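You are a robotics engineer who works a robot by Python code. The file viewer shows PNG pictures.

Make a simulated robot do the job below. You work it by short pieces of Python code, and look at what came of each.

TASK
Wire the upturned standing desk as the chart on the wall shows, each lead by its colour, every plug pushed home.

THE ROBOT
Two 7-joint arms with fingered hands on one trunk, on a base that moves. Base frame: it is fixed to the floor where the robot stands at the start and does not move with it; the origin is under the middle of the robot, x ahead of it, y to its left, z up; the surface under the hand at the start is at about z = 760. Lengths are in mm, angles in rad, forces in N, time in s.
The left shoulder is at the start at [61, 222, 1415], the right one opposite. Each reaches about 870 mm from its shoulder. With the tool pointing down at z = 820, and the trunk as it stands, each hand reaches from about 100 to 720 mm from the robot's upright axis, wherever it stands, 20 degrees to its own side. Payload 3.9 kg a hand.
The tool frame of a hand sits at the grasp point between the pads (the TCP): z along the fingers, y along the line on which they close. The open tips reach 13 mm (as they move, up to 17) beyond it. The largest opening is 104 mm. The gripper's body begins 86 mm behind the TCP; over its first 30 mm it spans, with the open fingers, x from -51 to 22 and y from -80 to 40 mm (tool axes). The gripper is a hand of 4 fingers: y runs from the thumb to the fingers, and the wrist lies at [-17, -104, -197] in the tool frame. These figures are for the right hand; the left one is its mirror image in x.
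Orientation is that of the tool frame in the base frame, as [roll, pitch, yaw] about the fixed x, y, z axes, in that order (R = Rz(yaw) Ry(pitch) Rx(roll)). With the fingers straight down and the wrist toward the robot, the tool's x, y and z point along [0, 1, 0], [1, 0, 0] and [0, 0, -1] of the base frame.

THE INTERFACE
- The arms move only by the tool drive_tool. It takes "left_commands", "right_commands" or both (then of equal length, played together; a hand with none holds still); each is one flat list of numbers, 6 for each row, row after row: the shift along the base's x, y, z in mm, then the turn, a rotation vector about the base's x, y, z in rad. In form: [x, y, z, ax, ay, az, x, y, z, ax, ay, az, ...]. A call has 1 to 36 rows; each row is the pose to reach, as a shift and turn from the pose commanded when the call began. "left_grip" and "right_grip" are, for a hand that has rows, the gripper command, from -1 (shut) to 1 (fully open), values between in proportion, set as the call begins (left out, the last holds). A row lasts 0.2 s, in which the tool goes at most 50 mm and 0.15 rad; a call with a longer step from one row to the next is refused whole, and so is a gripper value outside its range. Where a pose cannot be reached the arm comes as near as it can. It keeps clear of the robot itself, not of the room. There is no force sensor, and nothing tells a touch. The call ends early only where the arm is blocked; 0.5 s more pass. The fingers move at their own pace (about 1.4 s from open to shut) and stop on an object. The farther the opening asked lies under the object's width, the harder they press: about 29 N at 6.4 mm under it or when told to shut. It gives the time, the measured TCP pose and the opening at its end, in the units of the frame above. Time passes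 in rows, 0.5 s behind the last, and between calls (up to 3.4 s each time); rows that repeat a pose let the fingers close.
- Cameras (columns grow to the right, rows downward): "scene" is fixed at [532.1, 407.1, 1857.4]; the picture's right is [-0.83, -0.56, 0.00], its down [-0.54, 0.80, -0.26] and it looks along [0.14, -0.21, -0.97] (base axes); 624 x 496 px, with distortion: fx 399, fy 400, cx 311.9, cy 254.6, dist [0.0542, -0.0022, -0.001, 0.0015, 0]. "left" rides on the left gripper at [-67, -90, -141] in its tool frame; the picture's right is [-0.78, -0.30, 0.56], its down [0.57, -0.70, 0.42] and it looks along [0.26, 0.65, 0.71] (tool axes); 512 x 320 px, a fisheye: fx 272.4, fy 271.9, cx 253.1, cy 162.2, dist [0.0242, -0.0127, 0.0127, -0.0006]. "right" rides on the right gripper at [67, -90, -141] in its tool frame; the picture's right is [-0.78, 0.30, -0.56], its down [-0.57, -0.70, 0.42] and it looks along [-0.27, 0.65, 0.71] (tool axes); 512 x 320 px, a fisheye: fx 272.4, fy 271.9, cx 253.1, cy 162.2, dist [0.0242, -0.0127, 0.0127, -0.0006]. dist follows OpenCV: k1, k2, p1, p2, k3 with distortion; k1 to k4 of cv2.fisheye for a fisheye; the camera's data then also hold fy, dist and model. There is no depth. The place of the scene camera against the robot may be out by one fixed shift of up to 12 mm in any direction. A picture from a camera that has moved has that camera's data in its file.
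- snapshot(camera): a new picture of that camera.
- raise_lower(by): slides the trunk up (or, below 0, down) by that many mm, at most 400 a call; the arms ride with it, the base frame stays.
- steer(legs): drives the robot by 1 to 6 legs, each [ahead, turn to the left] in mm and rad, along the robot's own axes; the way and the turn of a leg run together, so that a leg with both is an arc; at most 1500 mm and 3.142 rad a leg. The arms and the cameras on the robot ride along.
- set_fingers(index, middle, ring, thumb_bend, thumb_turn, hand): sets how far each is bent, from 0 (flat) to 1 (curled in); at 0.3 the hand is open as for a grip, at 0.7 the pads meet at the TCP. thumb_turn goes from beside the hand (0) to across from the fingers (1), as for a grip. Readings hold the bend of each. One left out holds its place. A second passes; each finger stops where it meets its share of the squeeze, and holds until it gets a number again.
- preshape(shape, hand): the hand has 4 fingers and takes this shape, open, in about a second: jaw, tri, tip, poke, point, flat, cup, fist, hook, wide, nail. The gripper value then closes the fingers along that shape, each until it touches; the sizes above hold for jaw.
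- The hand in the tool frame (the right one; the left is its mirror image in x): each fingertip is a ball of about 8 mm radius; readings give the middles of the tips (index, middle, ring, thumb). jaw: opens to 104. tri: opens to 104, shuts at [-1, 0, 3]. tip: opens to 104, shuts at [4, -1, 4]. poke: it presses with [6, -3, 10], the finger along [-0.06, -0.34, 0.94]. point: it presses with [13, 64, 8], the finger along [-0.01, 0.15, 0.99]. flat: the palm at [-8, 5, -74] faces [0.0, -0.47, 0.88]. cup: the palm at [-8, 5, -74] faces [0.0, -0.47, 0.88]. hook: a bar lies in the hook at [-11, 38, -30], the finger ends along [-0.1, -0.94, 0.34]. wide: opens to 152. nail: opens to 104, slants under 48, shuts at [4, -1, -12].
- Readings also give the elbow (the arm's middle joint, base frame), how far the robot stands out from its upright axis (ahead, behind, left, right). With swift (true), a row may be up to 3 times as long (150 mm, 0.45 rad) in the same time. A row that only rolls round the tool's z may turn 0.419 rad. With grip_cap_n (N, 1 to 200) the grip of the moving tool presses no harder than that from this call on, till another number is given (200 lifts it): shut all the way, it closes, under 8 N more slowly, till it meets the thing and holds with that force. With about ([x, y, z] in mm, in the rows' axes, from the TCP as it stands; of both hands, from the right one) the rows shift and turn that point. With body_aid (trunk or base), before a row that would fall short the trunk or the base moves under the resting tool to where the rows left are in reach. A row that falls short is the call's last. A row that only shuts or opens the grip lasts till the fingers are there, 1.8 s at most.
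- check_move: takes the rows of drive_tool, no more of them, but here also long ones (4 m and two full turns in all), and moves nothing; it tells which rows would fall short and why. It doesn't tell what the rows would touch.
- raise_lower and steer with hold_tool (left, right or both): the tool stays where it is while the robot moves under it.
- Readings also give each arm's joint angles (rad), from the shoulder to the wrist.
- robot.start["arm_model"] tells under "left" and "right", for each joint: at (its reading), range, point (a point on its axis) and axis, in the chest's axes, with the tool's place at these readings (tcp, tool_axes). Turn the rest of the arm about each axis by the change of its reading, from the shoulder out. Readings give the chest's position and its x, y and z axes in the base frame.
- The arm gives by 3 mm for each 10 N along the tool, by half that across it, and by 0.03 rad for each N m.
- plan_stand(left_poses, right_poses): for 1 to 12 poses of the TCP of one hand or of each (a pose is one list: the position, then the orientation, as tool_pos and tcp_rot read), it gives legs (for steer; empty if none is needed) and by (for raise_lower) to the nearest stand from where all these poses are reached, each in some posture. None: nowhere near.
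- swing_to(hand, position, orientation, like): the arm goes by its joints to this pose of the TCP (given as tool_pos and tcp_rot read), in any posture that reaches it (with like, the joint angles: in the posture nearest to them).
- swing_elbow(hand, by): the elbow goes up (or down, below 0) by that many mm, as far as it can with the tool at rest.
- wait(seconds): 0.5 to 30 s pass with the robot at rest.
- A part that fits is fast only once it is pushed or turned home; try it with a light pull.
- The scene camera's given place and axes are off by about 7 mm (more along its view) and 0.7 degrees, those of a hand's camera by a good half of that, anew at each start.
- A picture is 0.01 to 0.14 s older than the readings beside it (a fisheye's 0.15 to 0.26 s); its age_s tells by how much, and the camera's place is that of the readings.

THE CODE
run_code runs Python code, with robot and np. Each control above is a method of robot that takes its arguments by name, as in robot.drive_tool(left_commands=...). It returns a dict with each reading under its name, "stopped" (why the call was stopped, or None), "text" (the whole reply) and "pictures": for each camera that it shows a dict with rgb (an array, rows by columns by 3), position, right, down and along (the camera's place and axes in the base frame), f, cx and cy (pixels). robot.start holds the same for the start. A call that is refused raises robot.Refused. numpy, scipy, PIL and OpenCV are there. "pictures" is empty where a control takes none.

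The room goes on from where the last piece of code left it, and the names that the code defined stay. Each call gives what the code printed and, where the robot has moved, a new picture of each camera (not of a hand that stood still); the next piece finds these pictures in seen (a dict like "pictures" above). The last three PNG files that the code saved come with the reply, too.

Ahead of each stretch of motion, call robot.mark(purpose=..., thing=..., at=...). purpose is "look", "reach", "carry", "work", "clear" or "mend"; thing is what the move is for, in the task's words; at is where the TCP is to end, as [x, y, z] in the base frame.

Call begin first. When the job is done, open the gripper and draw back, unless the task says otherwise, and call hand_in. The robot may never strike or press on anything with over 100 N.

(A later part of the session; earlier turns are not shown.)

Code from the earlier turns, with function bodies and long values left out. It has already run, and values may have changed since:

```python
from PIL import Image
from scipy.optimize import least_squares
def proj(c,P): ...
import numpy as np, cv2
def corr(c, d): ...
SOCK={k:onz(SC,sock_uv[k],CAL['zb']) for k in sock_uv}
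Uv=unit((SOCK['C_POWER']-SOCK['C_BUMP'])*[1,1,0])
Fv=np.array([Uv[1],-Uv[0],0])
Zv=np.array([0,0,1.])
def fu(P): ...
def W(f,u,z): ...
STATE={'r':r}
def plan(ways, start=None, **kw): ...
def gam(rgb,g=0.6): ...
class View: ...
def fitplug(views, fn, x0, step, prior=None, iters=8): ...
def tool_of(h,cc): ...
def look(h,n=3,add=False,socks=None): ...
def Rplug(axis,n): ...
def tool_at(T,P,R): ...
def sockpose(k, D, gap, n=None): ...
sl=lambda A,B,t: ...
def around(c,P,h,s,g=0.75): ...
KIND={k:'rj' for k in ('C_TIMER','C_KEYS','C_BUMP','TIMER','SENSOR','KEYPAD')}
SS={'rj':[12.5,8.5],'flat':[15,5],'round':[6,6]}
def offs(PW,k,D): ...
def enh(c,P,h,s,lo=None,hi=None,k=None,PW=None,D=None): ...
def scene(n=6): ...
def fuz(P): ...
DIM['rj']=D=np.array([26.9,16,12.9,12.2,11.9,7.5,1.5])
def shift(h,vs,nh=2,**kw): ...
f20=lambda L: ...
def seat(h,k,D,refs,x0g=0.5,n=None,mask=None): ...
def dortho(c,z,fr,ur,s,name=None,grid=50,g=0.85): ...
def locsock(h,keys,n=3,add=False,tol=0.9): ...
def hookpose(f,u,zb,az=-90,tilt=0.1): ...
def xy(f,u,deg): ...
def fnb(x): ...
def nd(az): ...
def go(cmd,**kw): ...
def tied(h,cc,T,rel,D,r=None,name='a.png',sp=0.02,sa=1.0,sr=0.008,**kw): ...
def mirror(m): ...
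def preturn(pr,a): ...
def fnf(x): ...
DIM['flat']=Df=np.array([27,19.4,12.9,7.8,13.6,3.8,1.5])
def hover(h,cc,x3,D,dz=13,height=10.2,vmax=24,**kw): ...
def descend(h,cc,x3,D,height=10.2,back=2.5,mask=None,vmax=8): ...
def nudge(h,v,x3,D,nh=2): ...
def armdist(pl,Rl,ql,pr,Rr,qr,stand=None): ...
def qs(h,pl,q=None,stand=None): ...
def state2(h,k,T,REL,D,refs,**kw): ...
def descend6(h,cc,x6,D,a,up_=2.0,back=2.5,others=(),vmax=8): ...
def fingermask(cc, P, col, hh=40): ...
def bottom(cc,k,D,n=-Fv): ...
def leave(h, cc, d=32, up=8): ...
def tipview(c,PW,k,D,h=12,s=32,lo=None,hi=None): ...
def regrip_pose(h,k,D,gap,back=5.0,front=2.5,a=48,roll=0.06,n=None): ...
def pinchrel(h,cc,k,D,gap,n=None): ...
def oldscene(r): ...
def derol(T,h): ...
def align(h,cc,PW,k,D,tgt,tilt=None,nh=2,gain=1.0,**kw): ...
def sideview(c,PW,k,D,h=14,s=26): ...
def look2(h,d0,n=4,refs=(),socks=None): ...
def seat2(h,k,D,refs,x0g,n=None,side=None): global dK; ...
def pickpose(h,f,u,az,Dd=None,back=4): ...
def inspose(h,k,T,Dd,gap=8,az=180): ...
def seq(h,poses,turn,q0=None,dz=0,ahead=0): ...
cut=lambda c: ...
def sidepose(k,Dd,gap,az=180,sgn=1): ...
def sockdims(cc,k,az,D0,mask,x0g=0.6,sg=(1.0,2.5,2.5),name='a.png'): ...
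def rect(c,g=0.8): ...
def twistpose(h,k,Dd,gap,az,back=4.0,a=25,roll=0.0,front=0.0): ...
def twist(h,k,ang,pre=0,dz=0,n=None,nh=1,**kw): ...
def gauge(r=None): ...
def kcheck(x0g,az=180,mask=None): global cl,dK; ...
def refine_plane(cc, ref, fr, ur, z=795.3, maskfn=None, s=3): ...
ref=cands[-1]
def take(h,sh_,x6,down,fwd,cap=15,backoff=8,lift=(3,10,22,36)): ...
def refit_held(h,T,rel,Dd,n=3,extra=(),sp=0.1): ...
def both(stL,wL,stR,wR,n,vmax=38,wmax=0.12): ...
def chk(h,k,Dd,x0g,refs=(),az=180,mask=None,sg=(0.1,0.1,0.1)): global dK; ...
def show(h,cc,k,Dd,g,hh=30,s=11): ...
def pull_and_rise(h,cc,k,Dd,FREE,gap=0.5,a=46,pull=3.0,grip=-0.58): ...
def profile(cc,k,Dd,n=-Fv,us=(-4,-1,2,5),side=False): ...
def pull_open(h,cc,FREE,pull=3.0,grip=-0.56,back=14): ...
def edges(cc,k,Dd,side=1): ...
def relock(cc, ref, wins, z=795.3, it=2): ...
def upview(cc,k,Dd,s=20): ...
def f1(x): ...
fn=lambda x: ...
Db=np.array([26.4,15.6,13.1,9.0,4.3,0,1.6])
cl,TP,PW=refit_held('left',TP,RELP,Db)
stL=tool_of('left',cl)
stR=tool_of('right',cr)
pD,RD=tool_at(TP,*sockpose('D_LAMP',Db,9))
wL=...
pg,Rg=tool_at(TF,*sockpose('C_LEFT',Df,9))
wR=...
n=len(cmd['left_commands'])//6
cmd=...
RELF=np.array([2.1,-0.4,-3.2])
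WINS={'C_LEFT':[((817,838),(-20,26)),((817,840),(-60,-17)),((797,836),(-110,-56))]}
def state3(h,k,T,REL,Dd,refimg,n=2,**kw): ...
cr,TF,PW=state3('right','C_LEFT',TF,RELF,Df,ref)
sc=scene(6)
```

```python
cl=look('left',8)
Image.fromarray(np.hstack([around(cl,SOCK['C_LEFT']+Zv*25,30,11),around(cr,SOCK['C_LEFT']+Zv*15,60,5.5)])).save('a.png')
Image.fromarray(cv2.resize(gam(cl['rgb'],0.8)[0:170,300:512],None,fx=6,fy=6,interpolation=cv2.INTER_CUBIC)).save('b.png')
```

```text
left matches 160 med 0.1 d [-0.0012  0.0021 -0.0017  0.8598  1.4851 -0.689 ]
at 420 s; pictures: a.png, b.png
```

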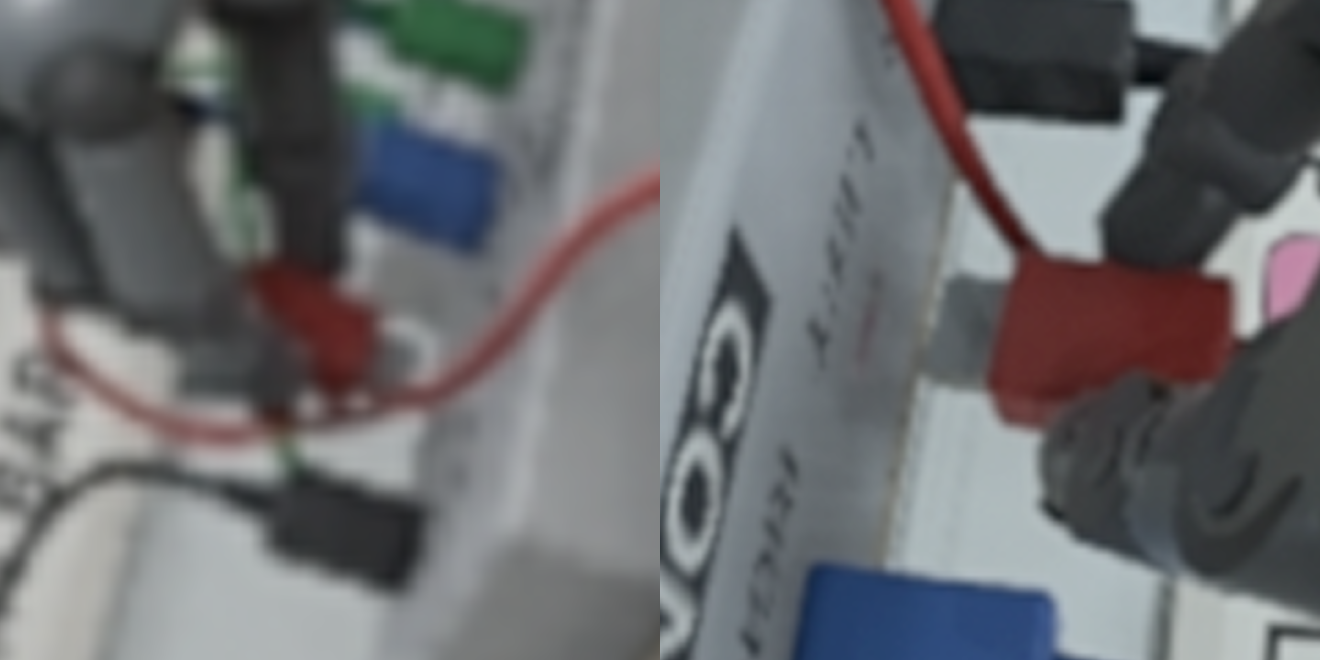

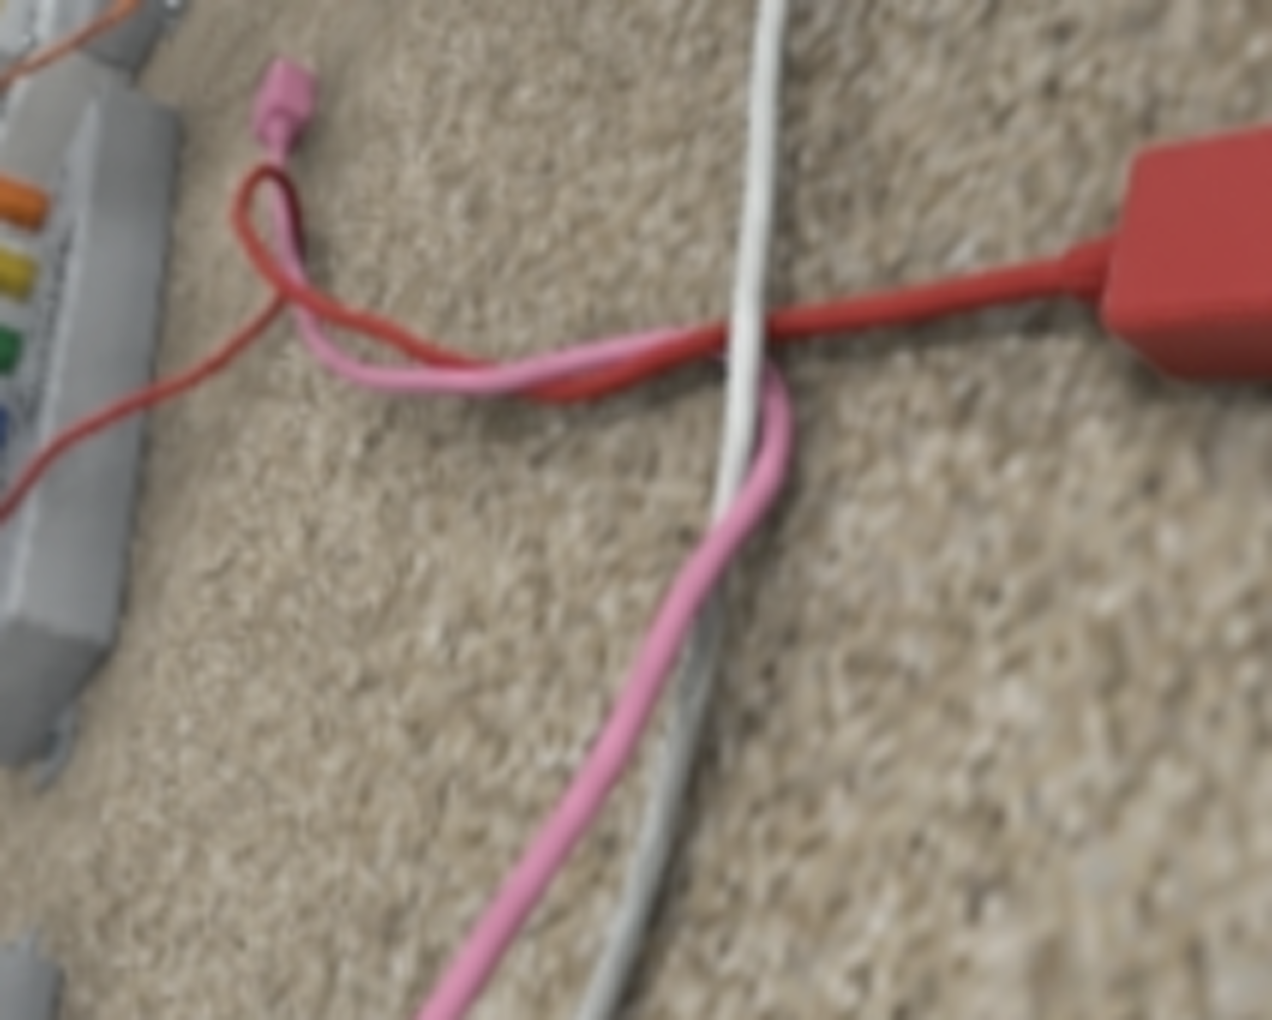

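```python
robot.mark(purpose='work',thing='red plug into CONTROL: LEFT',at=[float(v) for v in SOCK['C_LEFT']+Zv*18])
RELF=np.array([2.4,-0.2,-3.3])
r=align('right',cr,PW,'C_LEFT',Df,(0,0.2,2.5),nh=1)
cr,TF,PW=state3('right','C_LEFT',TF,RELF,Df,ref)
cl=look('left',6);Image.fromarray(sideview(cl,PW,'C_LEFT',Df,h=14,s=24)).save('a.png')
```

```text
move [-2.44  0.93 -6.54] turn [-0.045 -0.005 -0.023]
t 421.0 stopped None chest [187.4, 20.6, 1175.2] base [189.2, 24.1, 0.569]
right [828.8, 156.4, 829.1] [842.6 -37.9] [2.811, 0.952, 2.979] open 11.3 q [-0.044, 0.583, -0.401, 1.89, 0.115, -0.38, -0.618] elbow [461.0, -245.6, 925.6] tips [8.5, 13.1, 4.0] [1.4, -16.6, 3.2]
right matches 49 med 0.16 d [ 0.004   0.0013 -0.      0.0551  1.0404  0.8706]
  win -0.18 0.22 0.52
  win -0.18 -0.25 0.8
  win -0.12 -0.48 0.87
lag [ 2.33 -0.12  1.19] gauge [2. 0.]
in hand change [ 0.013 -0.161 -0.321 -0.002 -0.01   0.005] sd [0.046 0.08  0.137 0.014 0.007 0.004] rms [6.2]
rel [ 2.37 -0.37 -3.65]
in hand change [-0.062 -0.17  -0.27  -0.017  0.002 -0.   ] sd [0.044 0.077 0.148 0.014 0.007 0.004] rms [6.1]
rel [ 2.35 -0.31 -3.57]
TIP [0.1  0.87 3.56] [-0.009  0.004 -0.007]
index [-3.1 15.7 26.9] thumb [ -3.4 -14.8  27.5]
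left matches 158 med 0.1 d [-0.0018  0.0011 -0.0014  1.022   1.5771 -0.9431]
at 421 s; pictures: scene, right, b.png, a.png
```

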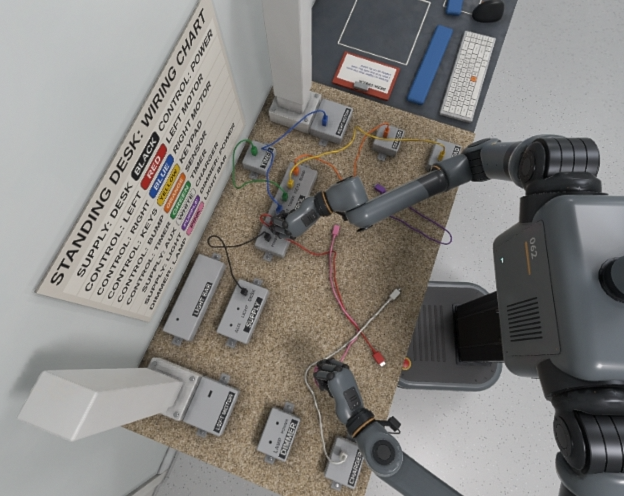

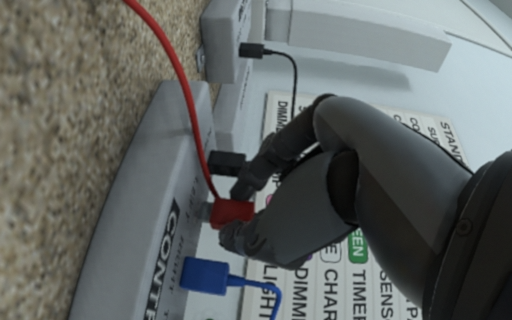

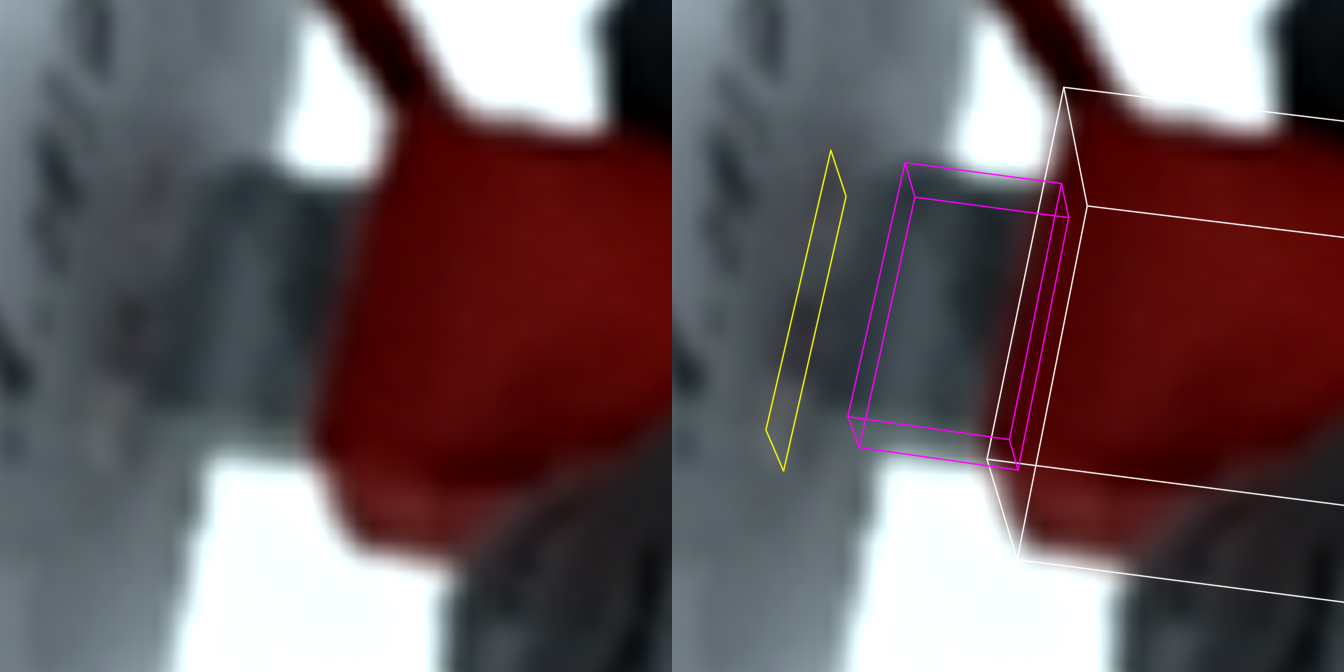

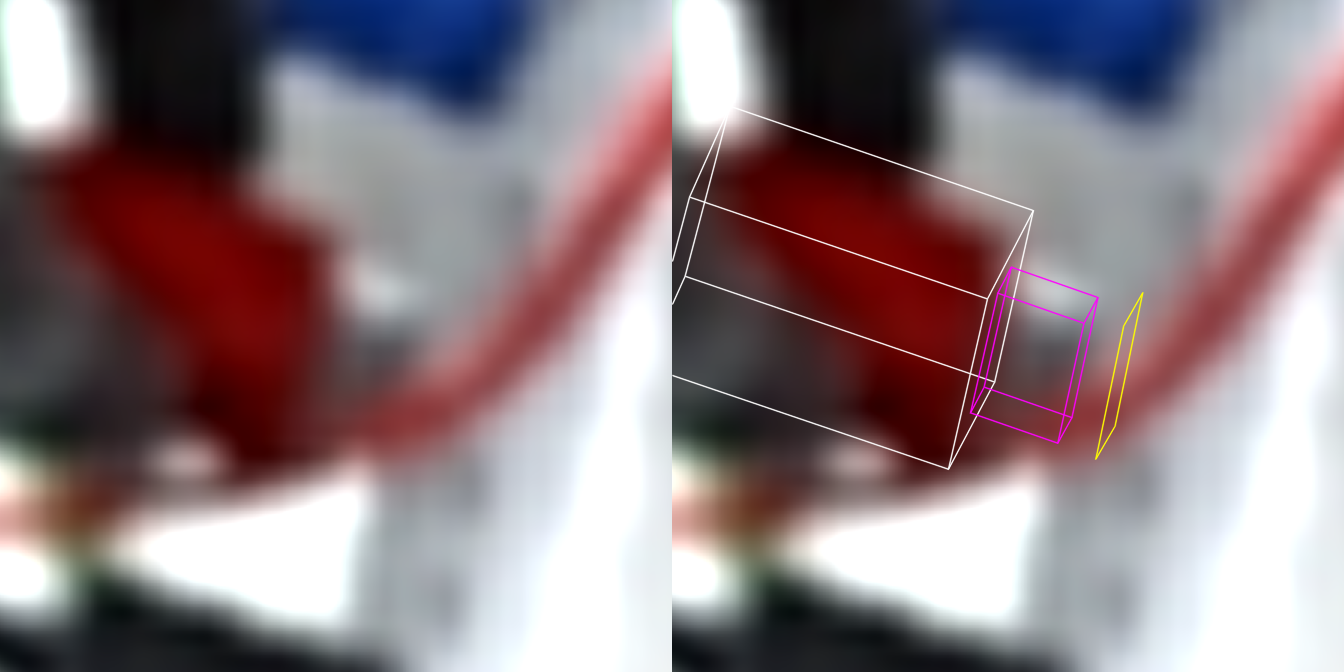

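```python
def loc_refs(base,keys,mask=None,sp=np.r_[[0.003]*3,[0.8]*3],gap=0.5):
    obs=[]
    for kk in keys:
        Dd=np.array({'round':Db,'flat':Df,'rj':D}[KIND[kk]],float);Dd[3]=0.2
        P_=SOCK[kk]+Zv*(Dd[0]/2+gap);R_=Rplug(-Zv,-Fv);v=View(base,P_,R_,Dd,mask=mask,ss=4,pad=6)
        rgt,dwn=np.array(base['right']),np.array(base['down']);f1=lambda x:(P_+rgt*x[0]+dwn*x[1],R_,Dd)
        x_,sd=fitplug([v],lambda x:[f1(x)],np.zeros(2),[.3,.3],iters=6);obs.append((P_,proj(base,f1(x_)[0])));print(' ',kk,np.round(x_,2),round(float(v.rms),1))
    o=least_squares(lambda d:np.r_[d/sp,np.concatenate([(proj(corr(base,d),P_)-uv)/0.15 for P_,uv in obs])],np.zeros(6),x_scale=sp);return corr(base,o.x)
cl2=loc_refs(cl,['C_POWER','C_RIGHT','C_TIMER','C_KEYS'])
Image.fromarray(sideview(cl2,PW,'C_LEFT',Df,h=14,s=24)).save('a.png')
```

```text
C_POWER [-0.02  0.19] 11.8
  C_RIGHT [1.42 0.38] 6.7
  C_TIMER [0.04 0.2 ] 13.2
  C_KEYS [-1.24  0.04] 12.8
at 421 s; pictures: a.png
```

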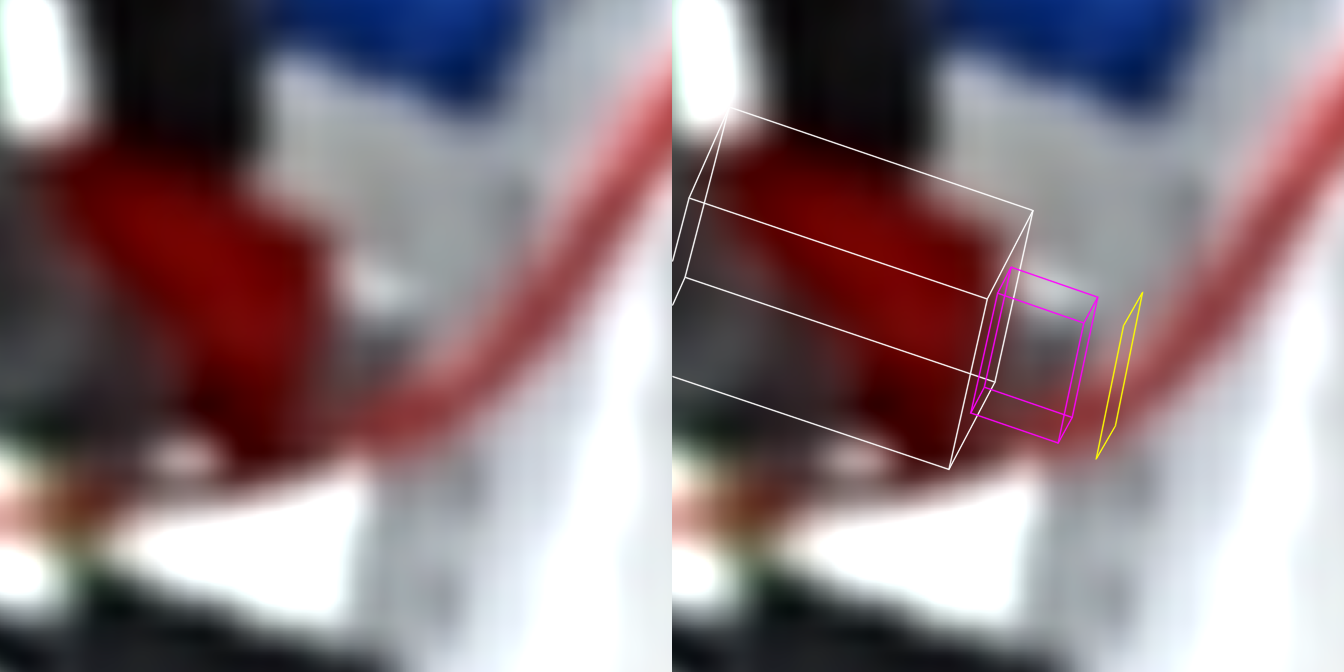

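```python
r=shift('right',[W(-0.3,-0.8,-1),W(-0.3,-0.9,-3),W(-0.2,-1.0,-5.5),W(0,-1.2,-7.5)],nh=1)
cr,TF,PW=state3('right','C_LEFT',TF,RELF,Df,ref)
```

```text
t 422.4 stopped None chest [187.5, 22.2, 1174.8] base [189.2, 24.1, 0.569]
right [827.5, 156.6, 825.1] [841.4 -37.4] [2.812, 0.964, 2.983] open 12.3 q [-0.049, 0.574, -0.405, 1.878, 0.101, -0.367, -0.625] elbow [457.4, -247.4, 925.5] tips [8.5, 13.1, 4.0] [0.3, -15.3, 2.9]
right matches 49 med 0.15 d [-0.0031 -0.0011  0.0008 -0.3896  0.211   0.5617]
  win -1.05 -0.55 0.4
  win -0.42 -0.45 0.77
  win -0.52 -0.48 0.85
lag [0.93 1.13 3.13] gauge [-5.  1.]
in hand change [-1.074  0.548 -0.009  0.018  0.06  -0.006] sd [0.051 0.096 0.169 0.015 0.009 0.005] rms [6.9]
rel [ 1.52  0.3  -3.23]
in hand change [-0.869  0.494 -0.015  0.008  0.008  0.001] sd [0.052 0.087 0.148 0.015 0.008 0.005] rms [6.9]
rel [ 1.56  0.27 -3.31]
TIP [ 0.4   0.68 -0.26] [0.065 0.    0.001]
index [-4.4 15.7 21.3] thumb [ -4.3 -13.8  23.4]
at 422 s; pictures: scene, right, b.png
```

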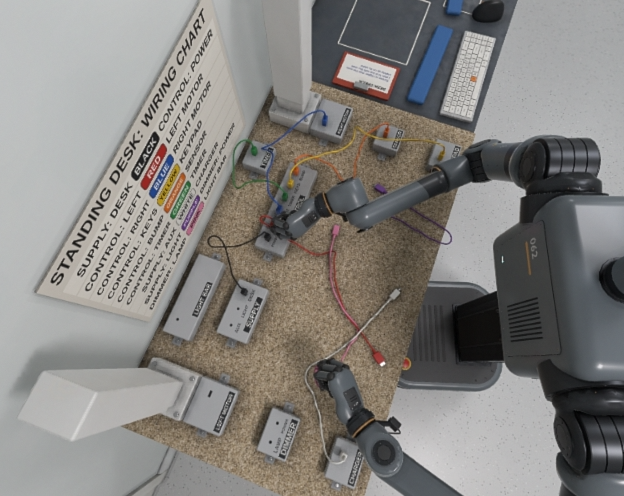

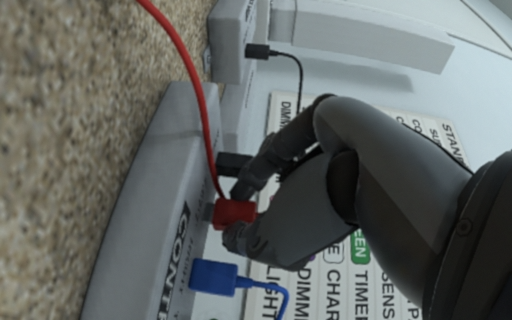

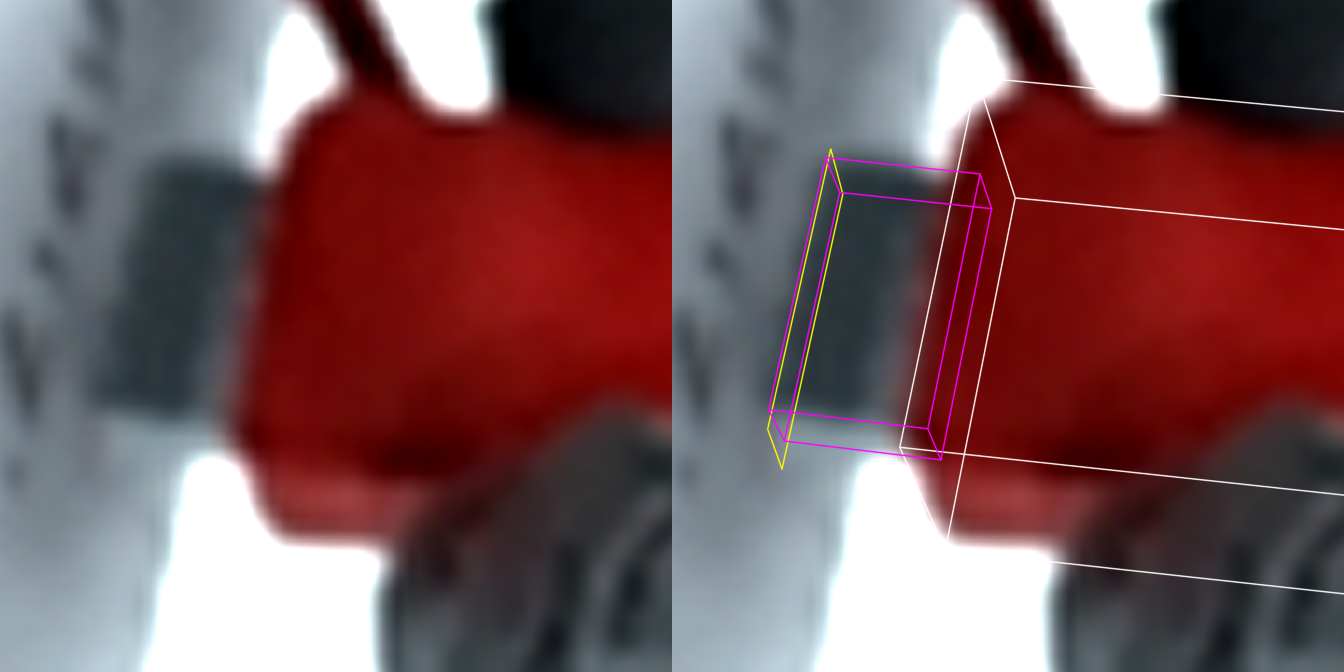

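```python
r=shift('right',[W(0,-1.2,1.2),W(0.2,-2.2,0.5),W(0.6,-2.4,-1.5)],nh=1)
RELF=np.array([1.6,0,-3.3])
cr,TF,PW=state3('right','C_LEFT',TF,RELF,Df,ref)
```

```text
t 423.3 stopped None chest [187.1, 22.3, 1174.9] base [189.2, 24.1, 0.569]
right [826.6, 155.2, 824.4] [840.2 -38.6] [2.809, 0.963, 2.982] open 13.2 q [-0.051, 0.578, -0.403, 1.874, 0.106, -0.358, -0.625] elbow [457.1, -248.2, 926.0] tips [8.5, 13.1, 4.0] [0.3, -15.3, 2.9]
right matches 49 med 0.15 d [-0.0021 -0.0011  0.0013 -1.126   0.4531  1.3312]
  win -0.82 -0.45 0.38
  win -0.38 -0.52 0.79
  win -0.48 -0.48 0.84
lag [0.   2.31 3.96] gauge [-9.  2.]
in hand change [-0.502 -0.258  0.028  0.003 -0.014  0.001] sd [0.051 0.084 0.153 0.014 0.009 0.005] rms [6.5]
rel [ 1.05 -0.27 -3.29]
in hand change [-0.527 -0.328 -0.148  0.005 -0.007  0.004] sd [0.052 0.098 0.167 0.015 0.009 0.005] rms [6.7]
rel [ 1.05 -0.35 -3.45]
TIP [-0.29  0.06 -0.51] [ 0.044 -0.002 -0.003]
index [-4.8 14.5 20.6] thumb [ -4.6 -15.   22.7]
at 423 s; pictures: scene, b.png
```

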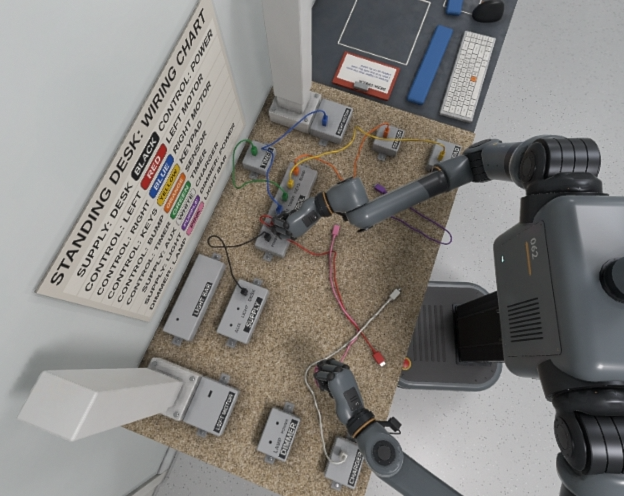

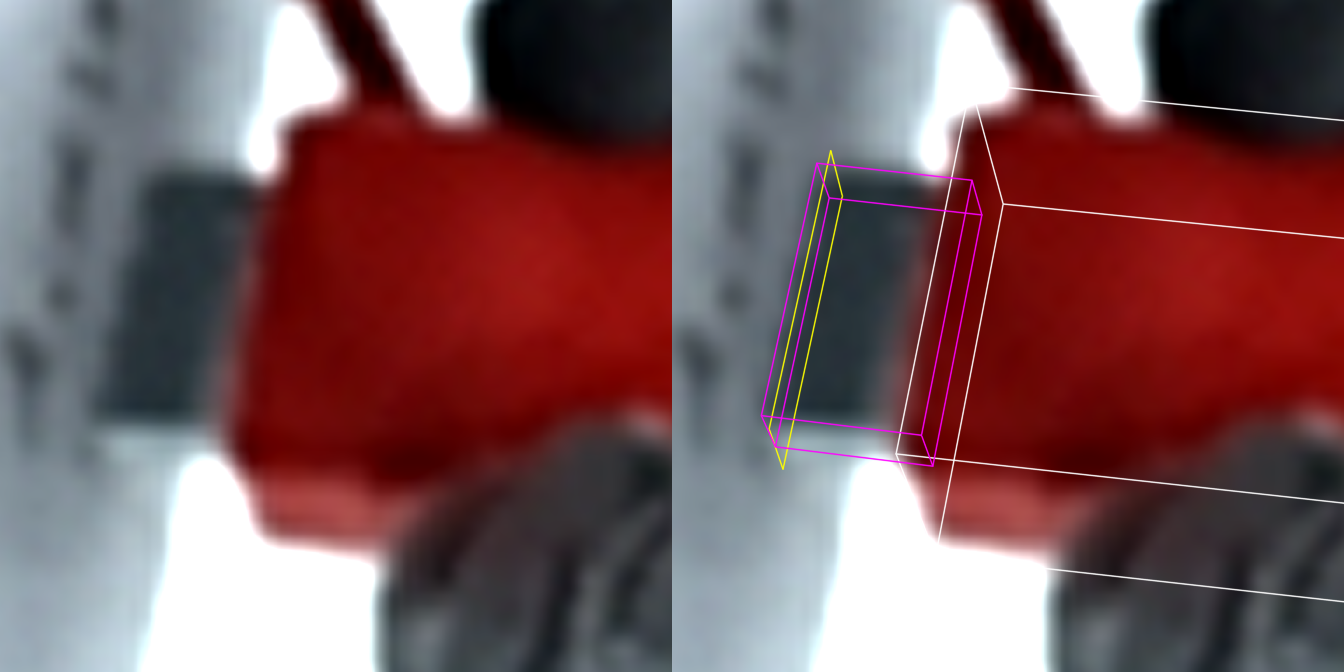

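```python
cl=look('left',14);cl2=loc_refs(cl,['C_POWER','C_RIGHT','C_TIMER','C_KEYS'])
Image.fromarray(sideview(cl2,PW,'C_LEFT',Df,h=12,s=28)).save('a.png')
cr=look('right',12);cr=relock(cr,ref,WINS['C_LEFT'][1:])
fs=fuz(SOCK['C_LEFT'])
Image.fromarray(np.hstack([dortho(c_,795.3,(fs[0]-35,fs[0]+25),(fs[1]-25,fs[1]+25),12,None,grid=5,g=0.6) for c_ in (cr,ref)])).save('b.png')
```

```text
left matches 160 med 0.12 d [-0.      0.0021 -0.002   1.0014  1.3712  0.4847]
  C_POWER [-0.19  0.16] 11.0
  C_RIGHT [1.04 0.36] 11.1
  C_TIMER [0.36 0.03] 9.5
  C_KEYS [-0.6   0.31] 13.4
right matches 50 med 0.14 d [-0.0022 -0.0011  0.0013 -1.1334  0.4425  1.3349]
  win -0.25 -0.52 0.79
  win -0.52 -0.48 0.84
at 423 s; pictures: a.png, b.png
```

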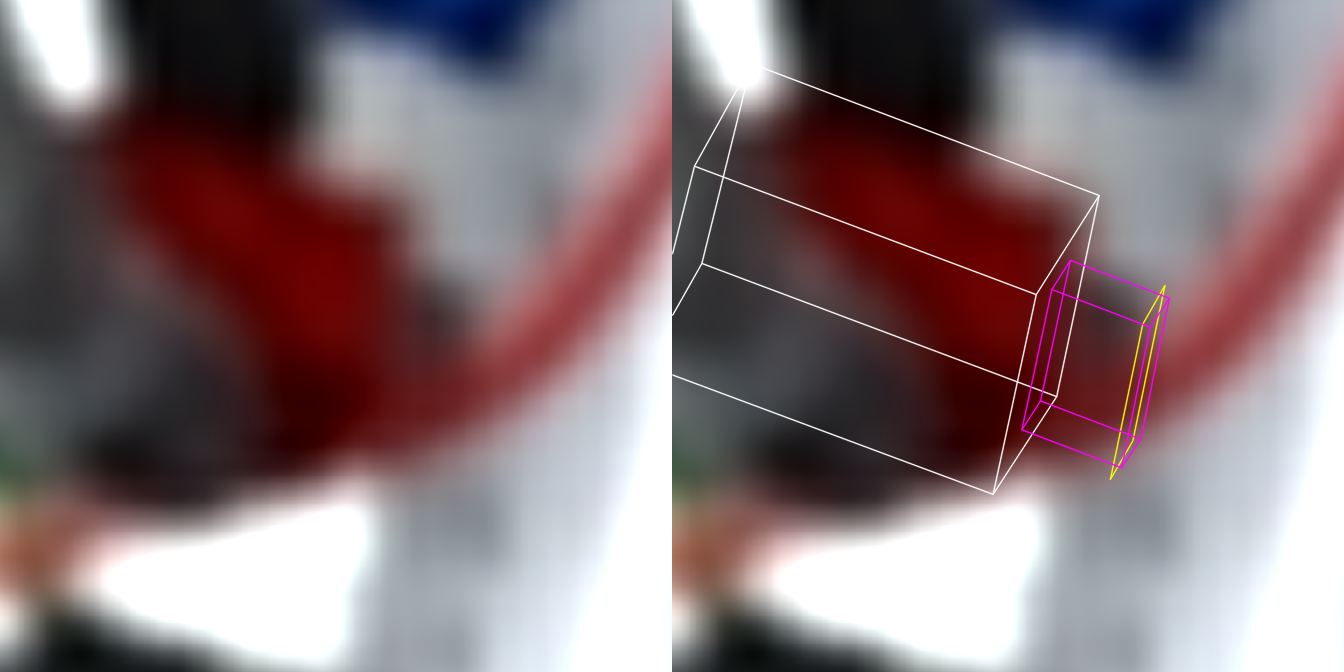

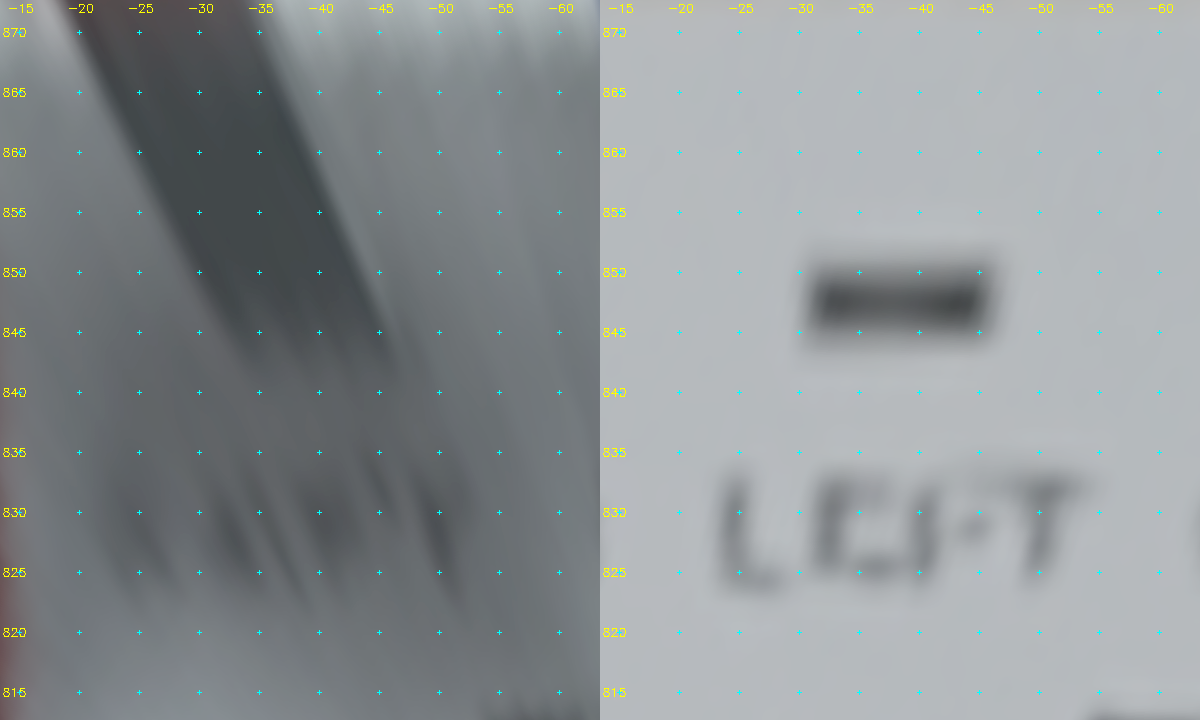

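```python
import inspect
cc,TF2,PW=state3('right','C_LEFT',TF,RELF,Df,ref)
print(Df, RELF)
Image.fromarray(enh(cc,SOCK['C_LEFT']+Zv*8,30,14)).save('a.png')
Image.fromarray(cc['rgb']).save('c.png')
```

```text
right matches 50 med 0.14 d [-0.0022 -0.0011  0.0011 -1.1227  0.4314  1.3175]
  win -0.78 -0.42 0.38
  win -0.22 -0.48 0.79
  win -0.48 -0.48 0.84
lag [0.15 2.36 3.93] gauge [-9.  2.]
in hand change [-0.565 -0.352 -0.161  0.008 -0.007  0.005] sd [0.055 0.098 0.167 0.014 0.008 0.005] rms [6.6]
rel [ 1.01 -0.38 -3.46]
in hand change [-0.597 -0.356 -0.165  0.005  0.006 -0.002] sd [0.055 0.098 0.167 0.014 0.008 0.005] rms [6.6]
rel [ 1.03 -0.37 -3.46]
TIP [-0.15  0.06 -0.52] [ 0.043 -0.005 -0.002]
index [-4.6 14.5 20.6] thumb [ -4.5 -15.   22.7]
[27.  19.4 12.9  7.8 13.6  3.8  1.5] [ 1.6  0.  -3.3]
at 423 s; pictures: b.png, a.png, c.png
```

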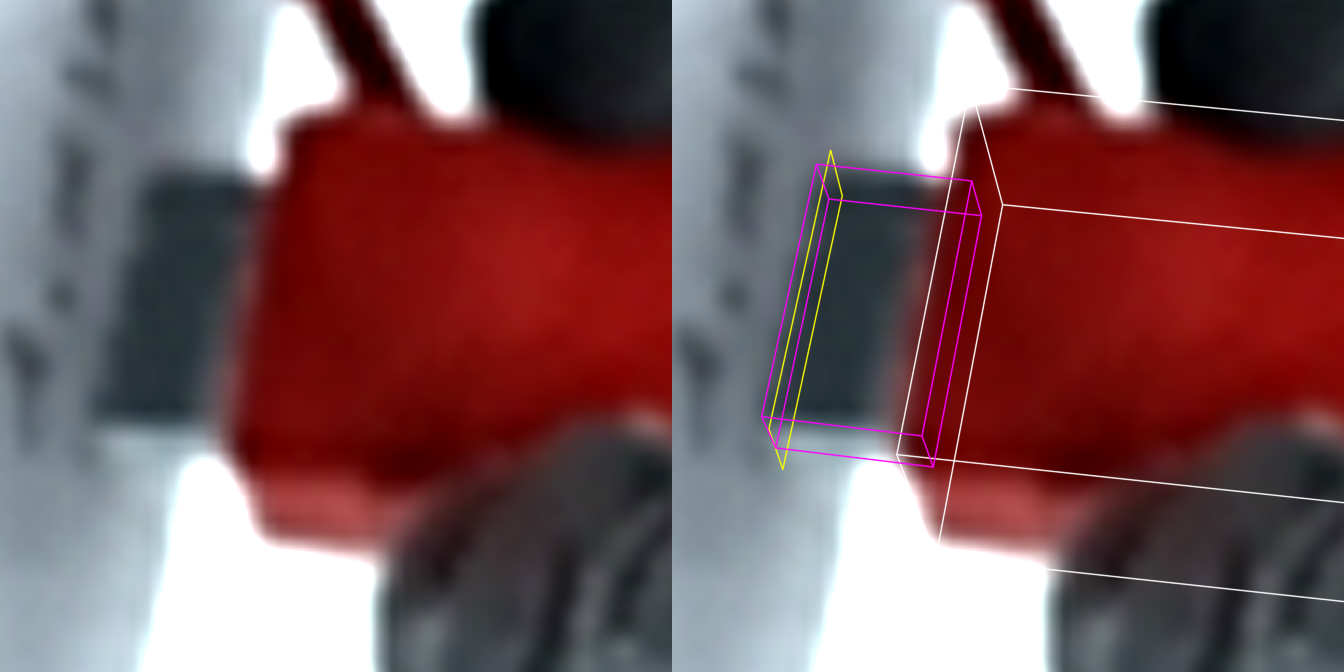

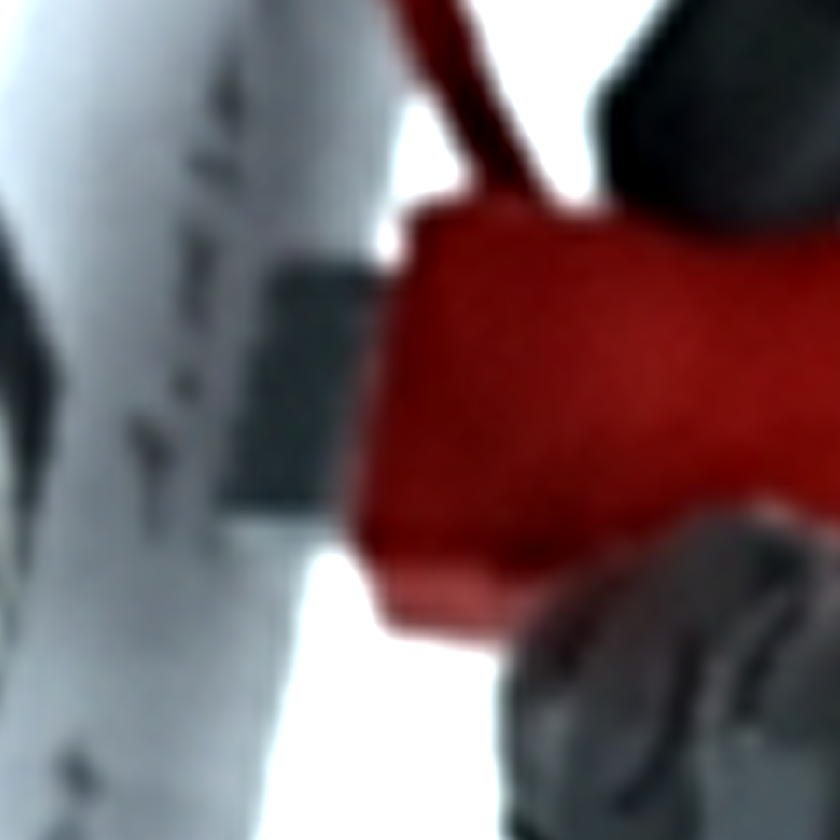

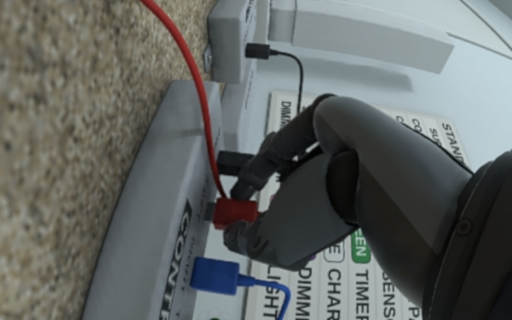

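```python
FREE=W(2.3,-0.2,0.8)
p2,R2=tool_of('right',cc);e=p2-STATE['cmd'][0]-FREE;print(np.round(fuz(e),2))
robot.mark(purpose='mend',thing='red plug into CONTROL LEFT',at=[float(v) for v in p2+W(2,0.3,1.5)])
r=shift('right',[e*0.6,e+Zv*2,e+W(2.2,0.3,2.0)],nh=2)
cc,TF2,PW=state3('right','C_LEFT',TF,RELF,Df,ref)
Image.fromarray(enh(cc,SOCK['C_LEFT']+Zv*8,30,14)).save('a.png')
```

```text
[-2.15  2.56  3.13]
t 424.7 stopped None chest [187.9, 22.1, 1174.8] base [189.2, 24.1, 0.567]
right [828.9, 156.1, 826.2] [842.6 -38.2] [2.819, 0.96, 2.986] open 13.3 q [-0.042, 0.579, -0.405, 1.878, 0.106, -0.375, -0.621] elbow [458.4, -245.8, 924.8] tips [8.5, 13.1, 4.0] [2.8, -18.3, 2.4]
right matches 51 med 0.16 d [-0.0008 -0.0026 -0.0002 -1.0575  0.6457  1.0982]
  win -0.25 0.15 0.42
  win -0.18 -0.45 0.78
  win -0.18 -0.52 0.86
lag [ 1.54 -0.62  0.35] gauge [-1.  0.]
in hand change [-0.234 -0.873 -0.322 -0.001 -0.068 -0.024] sd [0.063 0.101 0.154 0.015 0.011 0.006] rms [7.9]
rel [ 1.14 -0.84 -3.71]
in hand change [-0.532 -0.636  0.012 -0.005  0.005 -0.004] sd [0.057 0.107 0.175 0.015 0.01  0.006] rms [7.8]
rel [ 1.09 -0.62 -3.29]
TIP [-1.39 -0.58 -0.41] [-0.022  0.025  0.06 ]
index [-3.2 14.4 22.1] thumb [ -5.2 -17.5  22. ]
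at 425 s; pictures: scene, b.png, a.png
```

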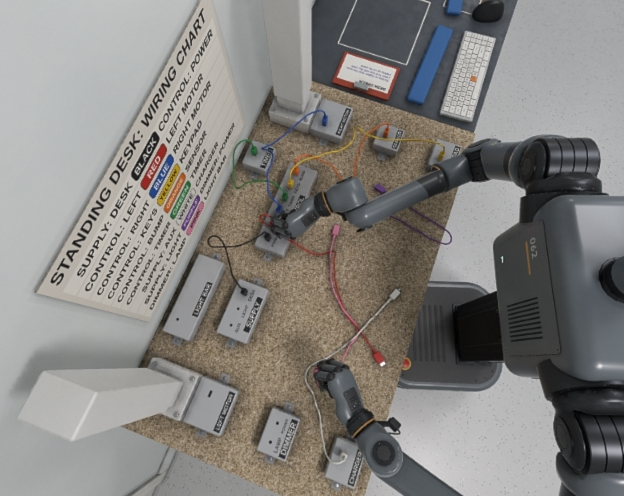

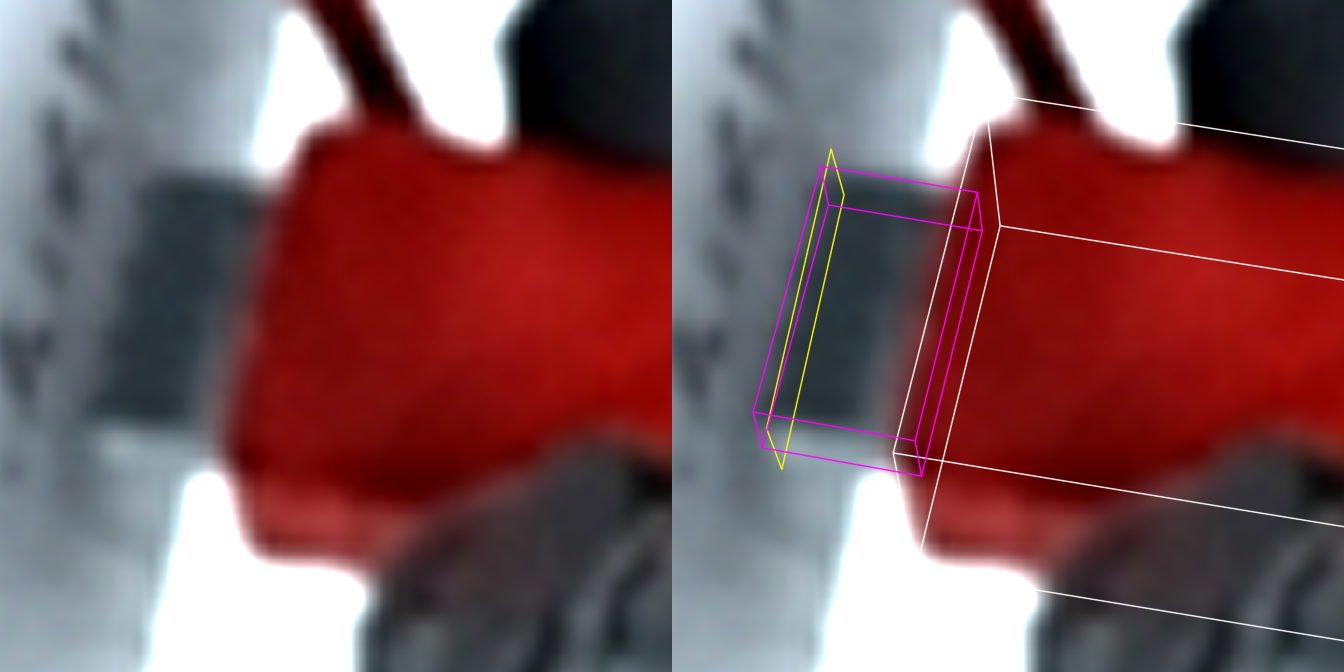

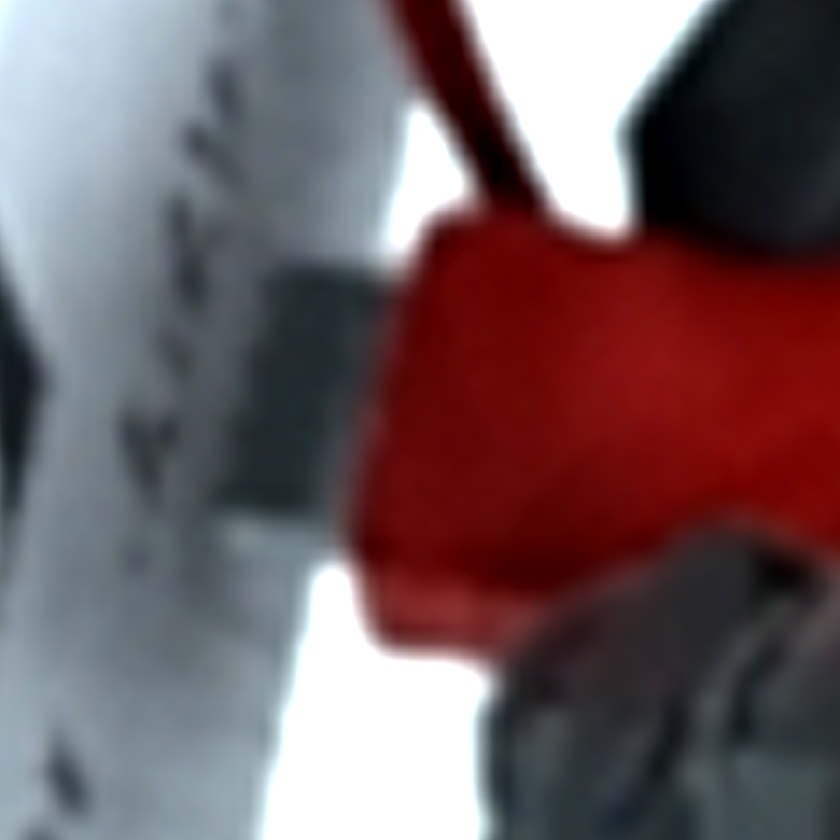

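```python
print(SS, SOCK['C_LEFT'], fuz(SOCK['C_LEFT']))
print('cam rel',np.round(fuz(np.array(cc['position'])-SOCK['C_LEFT']),1))
print('ref rel',np.round(fuz(np.array(ref['position'])-SOCK['C_LEFT']),1))
print(WINS)
```

```text
{'rj': [12.5, 8.5], 'flat': [15, 5], 'round': [6, 6]} [833.91744218 157.0996303  795.30745815] [847.71656322 -38.40862739 795.30745815]
cam rel [-166.9  -72.8   38.8]
ref rel [-235.4   88.2  165.7]
{'C_LEFT': [((817, 838), (-20, 26)), ((817, 840), (-60, -17)), ((797, 836), (-110, -56))]}
at 425 s; pictures: none, as the robot has not moved
```

```python
def rectc(c,k,fr=(-22,14),ur=(-22,22),s=16,z=795.3):
    f0,u0=fu(SOCK[k])[:2]
    ff=np.arange(f0+fr[1],f0+fr[0],-1/s);uu=np.arange(u0+ur[1],u0+ur[0],-1/s)
    P=Fv*ff[:,None,None]+Uv*uu[None,:,None]+Zv*z
    uv=proj(c,P).astype(np.float32)
    im=cv2.remap(c['rgb'].astype(np.float32),uv[...,0],uv[...,1],cv2.INTER_CUBIC);lo,hi=np.percentile(im,1),np.percentile(im,97);im=np.clip((im-lo)/(hi-lo)*255,0,255).astype(np.uint8)
    a,b=SS[KIND[k]];x0,x1=(ur[1]-a/2)*s,(ur[1]+a/2)*s;y0,y1=(fr[1]-b/2)*s,(fr[1]+b/2)*s
    cv2.rectangle(im,(int(x0),int(y0)),(int(x1),int(y1)),(255,255,0),1)
    return im
Image.fromarray(np.hstack([rectc(ref,'C_LEFT',fr=(-40,14)),rectc(cc,'C_LEFT',fr=(-40,14))])).save('a.png')
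print(np.round(fuz(W(1,2,3)),2))
```

```text
[1. 2. 3.]
at 425 s; pictures: a.png
```

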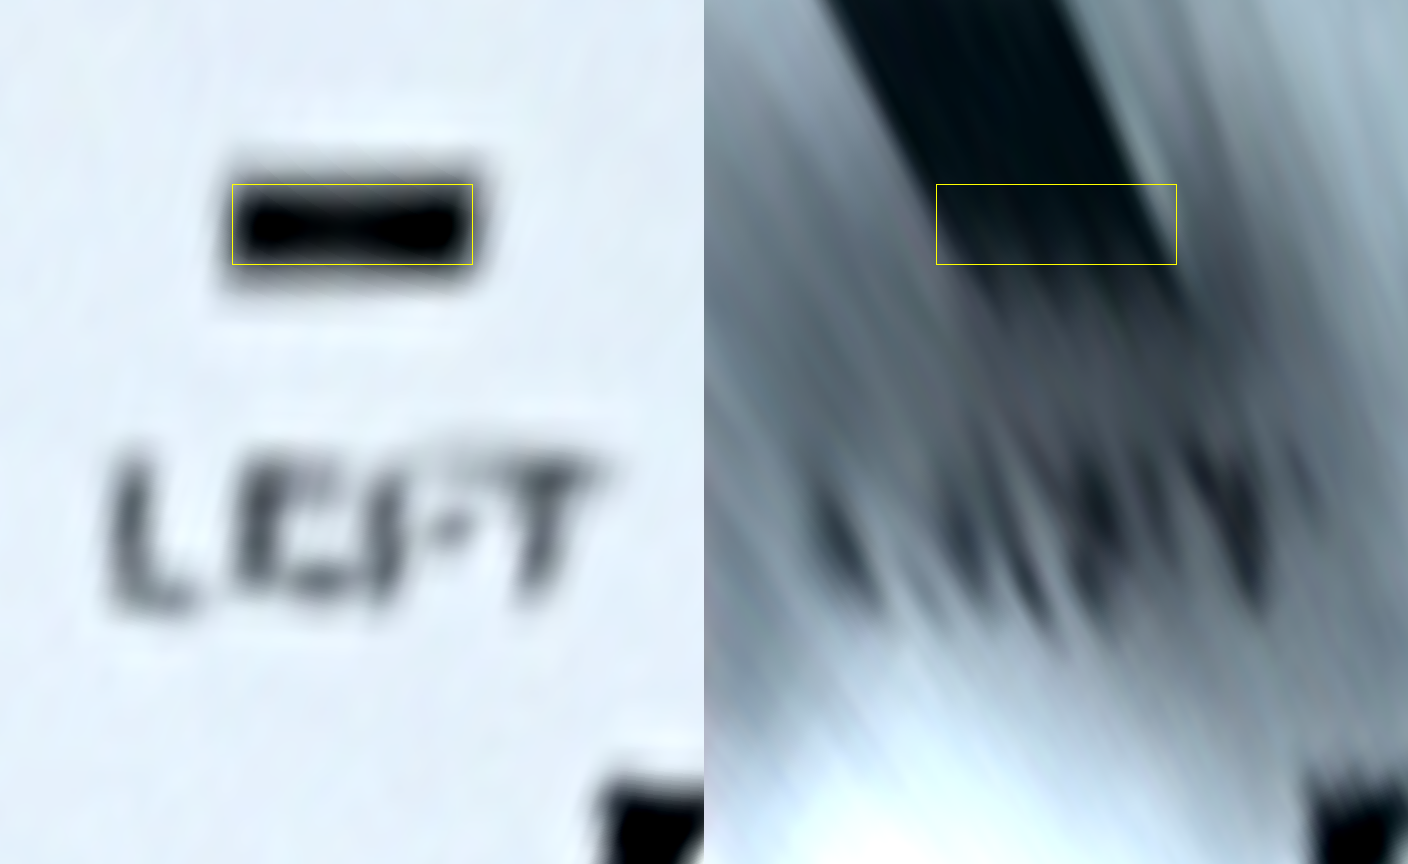

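```python
cc_rim=cc
r=shift('right',[Zv*2,W(0.5,0.5,3.2),W(1.5,1.3,3.2)],nh=2)
cc,TF2,PW=state3('right','C_LEFT',TF,RELF,Df,ref)
Image.fromarray(np.hstack([rectc(cc_rim,'C_LEFT',fr=(-30,30),s=14),rectc(cc,'C_LEFT',fr=(-30,30),s=14)])).save('a.png')
```

```text
t 425.9 stopped None chest [188.6, 21.6, 1175.2] base [189.2, 24.1, 0.569]
right [829.2, 158.1, 828.2] [843.4 -36.4] [2.819, 0.96, 2.986] open 14.0 q [-0.037, 0.581, -0.405, 1.881, 0.108, -0.382, -0.618] elbow [461.8, -248.0, 926.5] tips [8.5, 13.1, 4.0] [1.4, -17.0, 2.8]
right matches 48 med 0.16 d [-0.0006 -0.0006 -0.0003 -0.7457  0.441   1.0879]
  win -0.45 0.48 0.45
  win -0.55 -0.52 0.81
  win -0.22 -0.48 0.87
lag [1.43 0.08 0.24] gauge [0. 1.]
in hand change [ 0.416 -0.31  -0.08  -0.021 -0.051 -0.009] sd [0.054 0.082 0.162 0.012 0.007 0.004] rms [6.5]
rel [ 1.84 -0.22 -3.48]
in hand change [ 0.223 -0.172  0.102 -0.016 -0.01   0.002] sd [0.047 0.085 0.148 0.013 0.009 0.005] rms [6.8]
rel [ 1.79 -0.13 -3.22]
TIP [0.52 1.13 2.54] [-0.021  0.004  0.011]
index [-1.8 16.4 25.2] thumb [ -2.6 -14.5  26.2]
at 426 s; pictures: scene, right, b.png, a.png
```

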